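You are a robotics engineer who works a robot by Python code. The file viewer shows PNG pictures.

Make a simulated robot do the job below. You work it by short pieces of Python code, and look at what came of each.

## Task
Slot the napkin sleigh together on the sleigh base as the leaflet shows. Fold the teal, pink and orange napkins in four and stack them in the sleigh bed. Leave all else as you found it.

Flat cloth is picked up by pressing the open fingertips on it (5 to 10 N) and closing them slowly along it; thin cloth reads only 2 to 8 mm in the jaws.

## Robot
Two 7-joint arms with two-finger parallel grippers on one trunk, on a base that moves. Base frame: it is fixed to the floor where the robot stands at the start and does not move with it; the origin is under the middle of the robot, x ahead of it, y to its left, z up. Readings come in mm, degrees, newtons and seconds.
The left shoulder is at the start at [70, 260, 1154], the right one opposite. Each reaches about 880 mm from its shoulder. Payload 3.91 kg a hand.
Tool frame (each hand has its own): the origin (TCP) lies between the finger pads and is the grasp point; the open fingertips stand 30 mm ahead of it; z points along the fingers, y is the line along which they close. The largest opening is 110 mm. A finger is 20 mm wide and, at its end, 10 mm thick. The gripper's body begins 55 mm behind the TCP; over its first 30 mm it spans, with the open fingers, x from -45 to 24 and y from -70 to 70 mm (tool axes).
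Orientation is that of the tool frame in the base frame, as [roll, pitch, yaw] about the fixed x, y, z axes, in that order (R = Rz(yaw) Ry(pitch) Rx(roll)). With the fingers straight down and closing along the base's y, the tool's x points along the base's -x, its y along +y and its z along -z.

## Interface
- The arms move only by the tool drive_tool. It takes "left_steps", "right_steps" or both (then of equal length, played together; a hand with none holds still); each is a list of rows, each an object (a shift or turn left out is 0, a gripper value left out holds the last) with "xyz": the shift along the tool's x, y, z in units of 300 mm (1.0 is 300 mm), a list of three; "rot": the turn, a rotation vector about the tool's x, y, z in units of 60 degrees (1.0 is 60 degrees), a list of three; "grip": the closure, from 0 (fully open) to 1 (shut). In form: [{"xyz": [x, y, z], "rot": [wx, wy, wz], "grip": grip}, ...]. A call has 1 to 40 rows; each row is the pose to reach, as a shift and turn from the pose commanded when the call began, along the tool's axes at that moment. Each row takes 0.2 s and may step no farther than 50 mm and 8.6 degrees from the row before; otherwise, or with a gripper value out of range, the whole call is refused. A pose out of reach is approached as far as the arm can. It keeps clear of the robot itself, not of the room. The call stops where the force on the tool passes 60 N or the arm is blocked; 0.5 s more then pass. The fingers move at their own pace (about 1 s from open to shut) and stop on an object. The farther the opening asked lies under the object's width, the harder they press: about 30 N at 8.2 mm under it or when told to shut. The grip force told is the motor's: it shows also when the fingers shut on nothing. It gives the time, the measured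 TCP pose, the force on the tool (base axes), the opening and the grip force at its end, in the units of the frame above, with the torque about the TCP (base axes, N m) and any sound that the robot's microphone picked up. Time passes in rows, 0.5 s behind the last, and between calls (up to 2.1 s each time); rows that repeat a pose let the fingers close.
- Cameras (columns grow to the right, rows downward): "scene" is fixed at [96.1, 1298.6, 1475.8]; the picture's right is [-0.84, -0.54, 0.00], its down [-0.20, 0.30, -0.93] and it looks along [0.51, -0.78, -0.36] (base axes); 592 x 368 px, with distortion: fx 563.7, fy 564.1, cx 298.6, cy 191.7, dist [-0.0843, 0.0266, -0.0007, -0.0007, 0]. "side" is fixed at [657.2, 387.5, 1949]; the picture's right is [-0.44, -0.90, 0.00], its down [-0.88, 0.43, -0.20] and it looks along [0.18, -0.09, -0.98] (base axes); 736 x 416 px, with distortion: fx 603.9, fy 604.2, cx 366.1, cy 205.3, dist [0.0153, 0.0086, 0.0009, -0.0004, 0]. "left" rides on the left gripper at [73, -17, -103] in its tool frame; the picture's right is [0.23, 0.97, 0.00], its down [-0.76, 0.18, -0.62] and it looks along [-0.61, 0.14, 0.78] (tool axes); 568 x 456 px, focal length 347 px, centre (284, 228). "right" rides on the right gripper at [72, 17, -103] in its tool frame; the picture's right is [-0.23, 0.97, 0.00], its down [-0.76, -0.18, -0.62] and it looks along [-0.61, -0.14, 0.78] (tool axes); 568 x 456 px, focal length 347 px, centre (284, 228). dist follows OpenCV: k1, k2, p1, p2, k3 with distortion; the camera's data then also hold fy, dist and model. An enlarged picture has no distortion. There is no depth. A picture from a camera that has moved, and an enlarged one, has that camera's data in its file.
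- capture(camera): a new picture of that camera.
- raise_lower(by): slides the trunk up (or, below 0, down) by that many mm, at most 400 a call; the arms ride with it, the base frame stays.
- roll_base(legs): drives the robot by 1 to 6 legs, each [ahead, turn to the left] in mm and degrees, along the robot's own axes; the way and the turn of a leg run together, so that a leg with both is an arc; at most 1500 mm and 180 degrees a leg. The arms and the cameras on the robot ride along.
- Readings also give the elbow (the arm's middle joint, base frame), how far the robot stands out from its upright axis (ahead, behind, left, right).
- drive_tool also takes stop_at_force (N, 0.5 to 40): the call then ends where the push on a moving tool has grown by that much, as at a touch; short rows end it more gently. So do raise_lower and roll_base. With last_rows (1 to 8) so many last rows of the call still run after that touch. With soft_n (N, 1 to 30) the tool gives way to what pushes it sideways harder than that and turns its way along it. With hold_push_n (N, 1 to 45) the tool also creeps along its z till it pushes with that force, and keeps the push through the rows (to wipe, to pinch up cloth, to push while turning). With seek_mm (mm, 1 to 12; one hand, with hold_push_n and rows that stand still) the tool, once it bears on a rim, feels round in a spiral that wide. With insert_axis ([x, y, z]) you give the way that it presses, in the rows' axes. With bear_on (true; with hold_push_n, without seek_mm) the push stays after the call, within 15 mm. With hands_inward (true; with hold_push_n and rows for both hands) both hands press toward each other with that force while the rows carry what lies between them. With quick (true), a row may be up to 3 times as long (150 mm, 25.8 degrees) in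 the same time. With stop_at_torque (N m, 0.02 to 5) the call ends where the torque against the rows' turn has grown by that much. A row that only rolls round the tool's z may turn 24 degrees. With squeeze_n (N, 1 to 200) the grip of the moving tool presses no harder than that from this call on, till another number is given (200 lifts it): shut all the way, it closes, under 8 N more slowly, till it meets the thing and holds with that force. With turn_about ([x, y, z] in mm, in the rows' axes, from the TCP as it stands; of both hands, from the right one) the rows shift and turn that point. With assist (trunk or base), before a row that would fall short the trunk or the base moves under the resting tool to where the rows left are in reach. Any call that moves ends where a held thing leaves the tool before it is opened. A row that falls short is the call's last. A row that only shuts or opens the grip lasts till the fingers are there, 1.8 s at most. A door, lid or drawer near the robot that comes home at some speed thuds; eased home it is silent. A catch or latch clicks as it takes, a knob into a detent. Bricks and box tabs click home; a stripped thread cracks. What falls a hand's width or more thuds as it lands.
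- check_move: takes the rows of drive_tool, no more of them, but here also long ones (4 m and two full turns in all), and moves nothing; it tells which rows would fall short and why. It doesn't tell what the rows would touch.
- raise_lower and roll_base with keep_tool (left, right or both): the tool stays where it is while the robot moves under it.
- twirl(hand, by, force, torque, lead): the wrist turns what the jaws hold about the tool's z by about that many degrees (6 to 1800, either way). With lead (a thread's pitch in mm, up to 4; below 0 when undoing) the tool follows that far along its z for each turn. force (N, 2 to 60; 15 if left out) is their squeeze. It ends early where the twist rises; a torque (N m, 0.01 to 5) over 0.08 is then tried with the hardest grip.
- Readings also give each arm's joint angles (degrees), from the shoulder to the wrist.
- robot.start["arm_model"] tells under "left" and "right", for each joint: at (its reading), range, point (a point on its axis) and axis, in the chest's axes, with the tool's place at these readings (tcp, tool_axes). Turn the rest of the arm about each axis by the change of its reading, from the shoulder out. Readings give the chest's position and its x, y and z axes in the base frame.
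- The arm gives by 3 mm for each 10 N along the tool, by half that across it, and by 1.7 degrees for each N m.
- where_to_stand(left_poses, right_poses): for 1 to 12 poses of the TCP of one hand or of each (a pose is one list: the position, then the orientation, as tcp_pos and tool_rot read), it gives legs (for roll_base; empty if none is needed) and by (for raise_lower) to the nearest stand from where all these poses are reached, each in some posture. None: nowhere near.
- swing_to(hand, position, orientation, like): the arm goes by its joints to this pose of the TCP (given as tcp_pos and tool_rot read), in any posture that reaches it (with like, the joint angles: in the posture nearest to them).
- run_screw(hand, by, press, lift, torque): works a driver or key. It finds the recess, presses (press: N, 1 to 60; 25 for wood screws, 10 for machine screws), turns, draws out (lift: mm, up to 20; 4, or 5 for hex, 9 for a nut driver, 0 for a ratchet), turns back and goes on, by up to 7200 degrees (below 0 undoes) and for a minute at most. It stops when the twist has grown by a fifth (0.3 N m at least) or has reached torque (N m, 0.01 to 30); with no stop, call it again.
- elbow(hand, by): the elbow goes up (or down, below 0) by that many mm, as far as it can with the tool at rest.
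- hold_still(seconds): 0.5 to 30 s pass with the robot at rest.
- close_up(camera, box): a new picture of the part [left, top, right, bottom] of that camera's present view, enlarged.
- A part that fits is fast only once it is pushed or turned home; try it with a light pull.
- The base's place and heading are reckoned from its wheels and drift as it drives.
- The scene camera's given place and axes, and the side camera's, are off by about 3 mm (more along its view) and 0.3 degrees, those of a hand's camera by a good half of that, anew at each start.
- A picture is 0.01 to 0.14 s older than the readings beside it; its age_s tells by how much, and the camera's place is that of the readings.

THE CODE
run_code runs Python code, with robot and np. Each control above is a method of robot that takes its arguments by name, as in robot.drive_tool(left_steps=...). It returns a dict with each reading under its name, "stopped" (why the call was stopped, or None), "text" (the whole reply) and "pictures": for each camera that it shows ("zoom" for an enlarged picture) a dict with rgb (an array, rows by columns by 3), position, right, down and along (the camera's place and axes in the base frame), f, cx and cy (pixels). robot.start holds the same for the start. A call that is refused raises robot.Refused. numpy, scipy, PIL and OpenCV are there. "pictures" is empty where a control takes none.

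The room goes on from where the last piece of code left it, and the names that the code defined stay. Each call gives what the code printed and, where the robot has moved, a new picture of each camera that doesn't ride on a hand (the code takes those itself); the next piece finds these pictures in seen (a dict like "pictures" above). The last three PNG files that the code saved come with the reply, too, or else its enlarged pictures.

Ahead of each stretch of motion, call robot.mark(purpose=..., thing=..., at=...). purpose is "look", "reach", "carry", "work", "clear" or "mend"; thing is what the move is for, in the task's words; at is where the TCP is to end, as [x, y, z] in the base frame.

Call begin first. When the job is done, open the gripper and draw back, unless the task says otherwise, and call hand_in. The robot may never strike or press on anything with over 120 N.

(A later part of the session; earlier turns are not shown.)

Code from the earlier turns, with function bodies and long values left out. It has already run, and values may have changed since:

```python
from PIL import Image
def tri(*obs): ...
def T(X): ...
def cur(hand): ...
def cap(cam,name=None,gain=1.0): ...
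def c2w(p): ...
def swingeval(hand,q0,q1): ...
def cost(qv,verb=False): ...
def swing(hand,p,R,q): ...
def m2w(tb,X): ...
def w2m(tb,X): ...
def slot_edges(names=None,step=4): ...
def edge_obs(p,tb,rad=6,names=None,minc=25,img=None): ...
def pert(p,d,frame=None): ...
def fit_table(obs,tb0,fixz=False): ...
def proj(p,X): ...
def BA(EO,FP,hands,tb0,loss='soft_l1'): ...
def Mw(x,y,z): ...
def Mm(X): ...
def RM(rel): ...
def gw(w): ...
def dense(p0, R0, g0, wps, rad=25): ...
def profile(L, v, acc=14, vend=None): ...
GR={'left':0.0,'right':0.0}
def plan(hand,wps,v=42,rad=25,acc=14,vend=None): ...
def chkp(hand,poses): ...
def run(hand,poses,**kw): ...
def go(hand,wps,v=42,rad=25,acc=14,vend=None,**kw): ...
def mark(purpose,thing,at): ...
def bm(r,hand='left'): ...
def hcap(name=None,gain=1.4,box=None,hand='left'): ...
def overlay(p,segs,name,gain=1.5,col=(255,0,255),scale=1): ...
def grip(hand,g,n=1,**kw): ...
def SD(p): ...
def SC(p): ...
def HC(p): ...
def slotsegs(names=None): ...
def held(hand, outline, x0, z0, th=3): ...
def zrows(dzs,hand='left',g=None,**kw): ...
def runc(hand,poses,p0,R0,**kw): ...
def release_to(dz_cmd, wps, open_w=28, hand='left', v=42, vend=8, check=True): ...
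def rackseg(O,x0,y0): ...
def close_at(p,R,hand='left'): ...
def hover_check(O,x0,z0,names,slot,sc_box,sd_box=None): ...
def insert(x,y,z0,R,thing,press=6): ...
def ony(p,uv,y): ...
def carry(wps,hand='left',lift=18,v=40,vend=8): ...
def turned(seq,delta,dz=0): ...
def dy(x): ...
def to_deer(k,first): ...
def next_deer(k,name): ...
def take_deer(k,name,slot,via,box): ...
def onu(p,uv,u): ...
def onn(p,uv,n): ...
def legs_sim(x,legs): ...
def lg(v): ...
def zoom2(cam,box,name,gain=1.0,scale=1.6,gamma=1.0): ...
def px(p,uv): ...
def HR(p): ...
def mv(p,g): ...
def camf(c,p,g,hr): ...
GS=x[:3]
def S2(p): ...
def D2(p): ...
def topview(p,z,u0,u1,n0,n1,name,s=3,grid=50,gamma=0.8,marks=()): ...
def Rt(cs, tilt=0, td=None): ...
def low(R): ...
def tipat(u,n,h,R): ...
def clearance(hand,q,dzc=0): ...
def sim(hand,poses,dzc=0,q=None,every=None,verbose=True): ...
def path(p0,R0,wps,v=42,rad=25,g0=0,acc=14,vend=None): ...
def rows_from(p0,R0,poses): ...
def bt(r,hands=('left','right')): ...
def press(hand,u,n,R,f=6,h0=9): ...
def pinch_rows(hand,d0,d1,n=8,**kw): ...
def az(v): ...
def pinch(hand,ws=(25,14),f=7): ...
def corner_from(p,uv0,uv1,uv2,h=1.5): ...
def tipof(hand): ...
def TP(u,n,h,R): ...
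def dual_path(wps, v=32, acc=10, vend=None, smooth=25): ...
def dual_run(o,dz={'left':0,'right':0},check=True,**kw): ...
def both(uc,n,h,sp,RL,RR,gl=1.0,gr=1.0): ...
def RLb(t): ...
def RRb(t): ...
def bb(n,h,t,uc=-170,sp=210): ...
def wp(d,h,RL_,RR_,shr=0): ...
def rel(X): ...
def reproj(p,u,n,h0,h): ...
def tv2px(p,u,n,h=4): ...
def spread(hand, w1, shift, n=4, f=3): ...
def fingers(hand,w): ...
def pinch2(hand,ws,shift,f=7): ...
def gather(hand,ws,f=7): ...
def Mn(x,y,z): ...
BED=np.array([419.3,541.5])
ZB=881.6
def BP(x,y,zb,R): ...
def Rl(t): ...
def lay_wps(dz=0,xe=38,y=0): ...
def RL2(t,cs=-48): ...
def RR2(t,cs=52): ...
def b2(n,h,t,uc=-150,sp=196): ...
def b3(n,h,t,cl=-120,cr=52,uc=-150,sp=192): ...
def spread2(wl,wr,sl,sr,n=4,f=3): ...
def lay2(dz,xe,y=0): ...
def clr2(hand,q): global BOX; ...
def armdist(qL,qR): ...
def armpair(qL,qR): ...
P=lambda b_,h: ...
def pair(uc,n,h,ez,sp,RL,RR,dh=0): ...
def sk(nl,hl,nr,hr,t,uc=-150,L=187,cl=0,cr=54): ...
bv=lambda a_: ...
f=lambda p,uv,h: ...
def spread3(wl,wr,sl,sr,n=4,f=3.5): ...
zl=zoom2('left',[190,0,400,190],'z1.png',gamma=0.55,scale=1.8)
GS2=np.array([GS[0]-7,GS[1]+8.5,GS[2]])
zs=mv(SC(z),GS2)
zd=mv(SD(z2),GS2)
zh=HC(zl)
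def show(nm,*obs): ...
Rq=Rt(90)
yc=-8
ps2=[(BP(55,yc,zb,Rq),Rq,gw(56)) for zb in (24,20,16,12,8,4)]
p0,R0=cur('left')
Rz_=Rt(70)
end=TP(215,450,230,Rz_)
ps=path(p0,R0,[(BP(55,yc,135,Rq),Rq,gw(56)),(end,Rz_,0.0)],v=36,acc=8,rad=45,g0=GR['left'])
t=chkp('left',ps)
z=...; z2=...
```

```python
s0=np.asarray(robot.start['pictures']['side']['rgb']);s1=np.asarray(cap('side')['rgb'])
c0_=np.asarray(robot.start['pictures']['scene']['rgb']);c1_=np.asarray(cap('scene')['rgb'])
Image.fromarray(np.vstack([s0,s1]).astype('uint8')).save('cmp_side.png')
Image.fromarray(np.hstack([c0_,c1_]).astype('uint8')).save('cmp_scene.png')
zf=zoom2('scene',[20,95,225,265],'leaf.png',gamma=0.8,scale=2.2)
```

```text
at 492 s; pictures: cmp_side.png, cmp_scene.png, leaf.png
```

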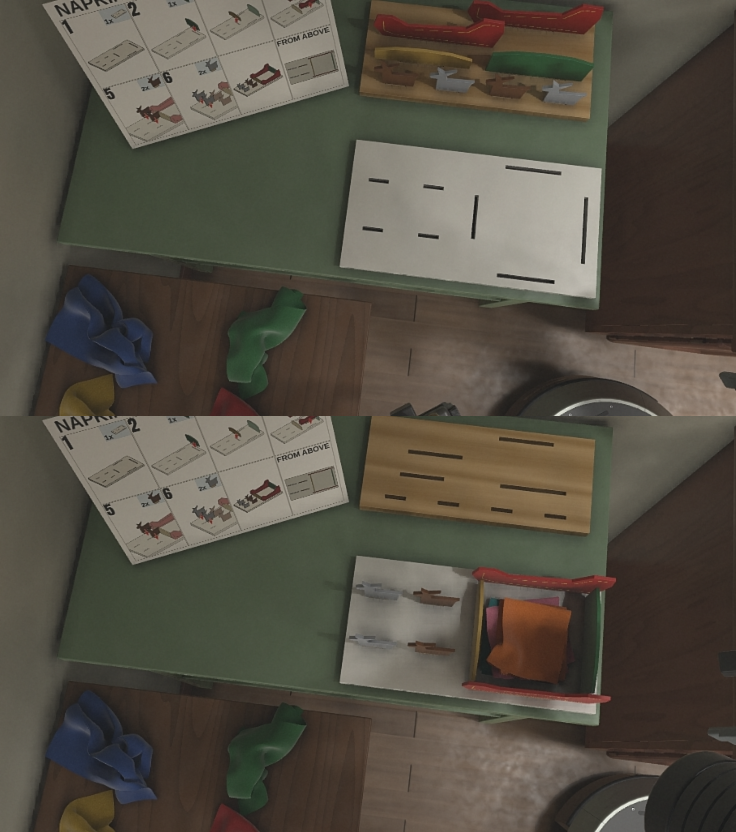

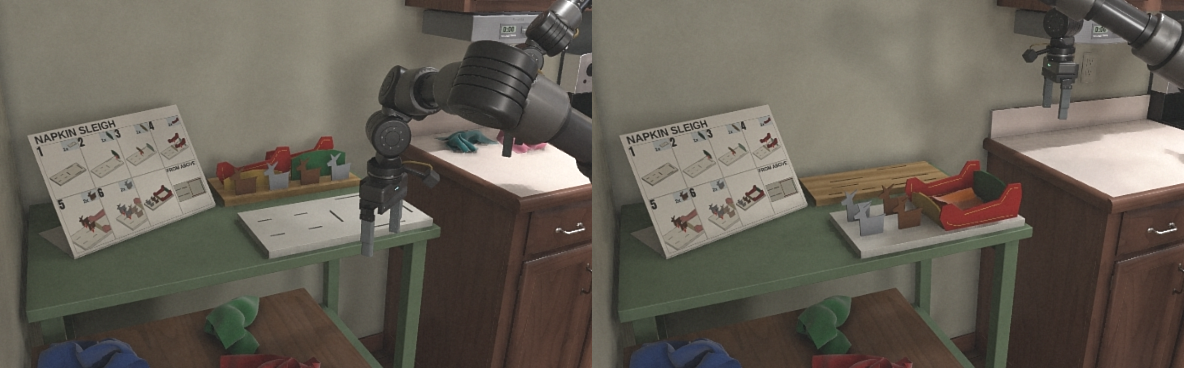

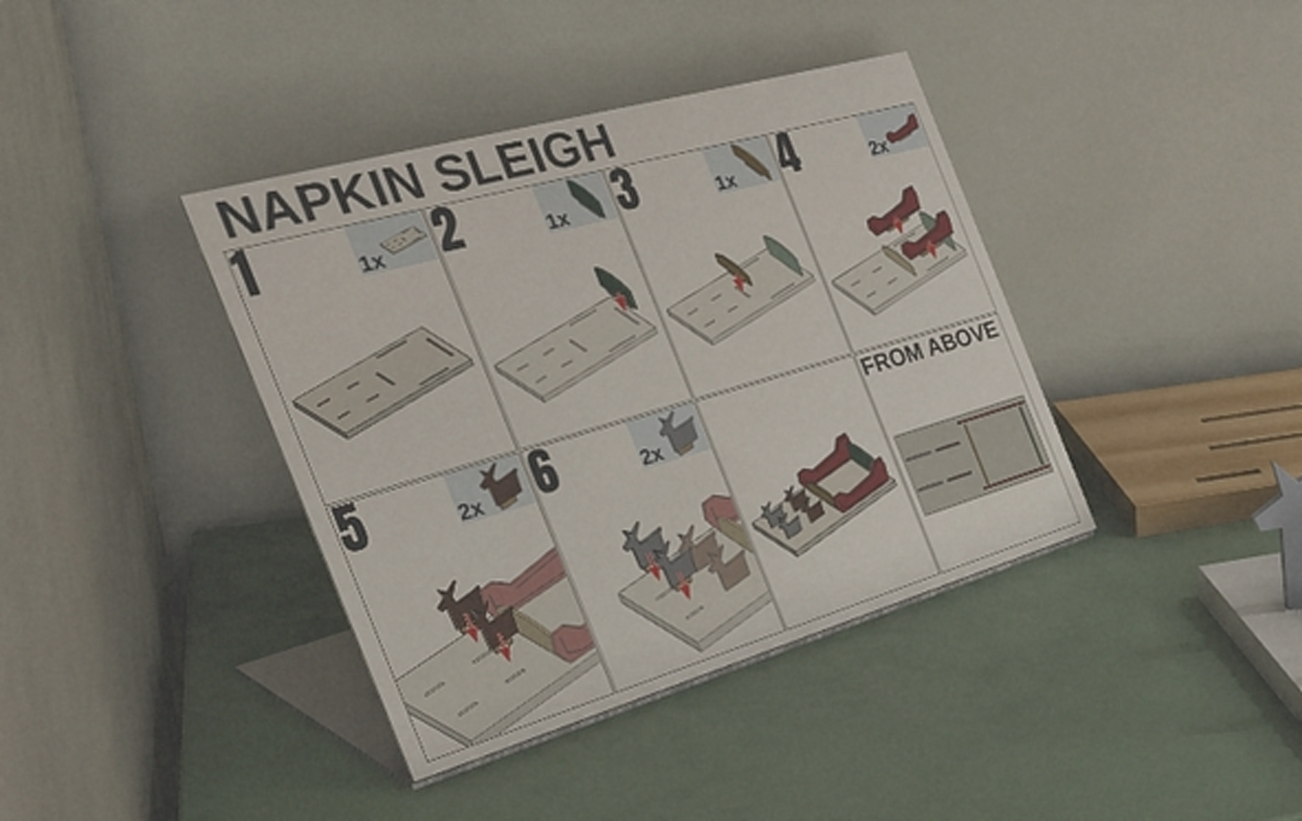

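Request:
hand_in()

```text
Handed in.
```

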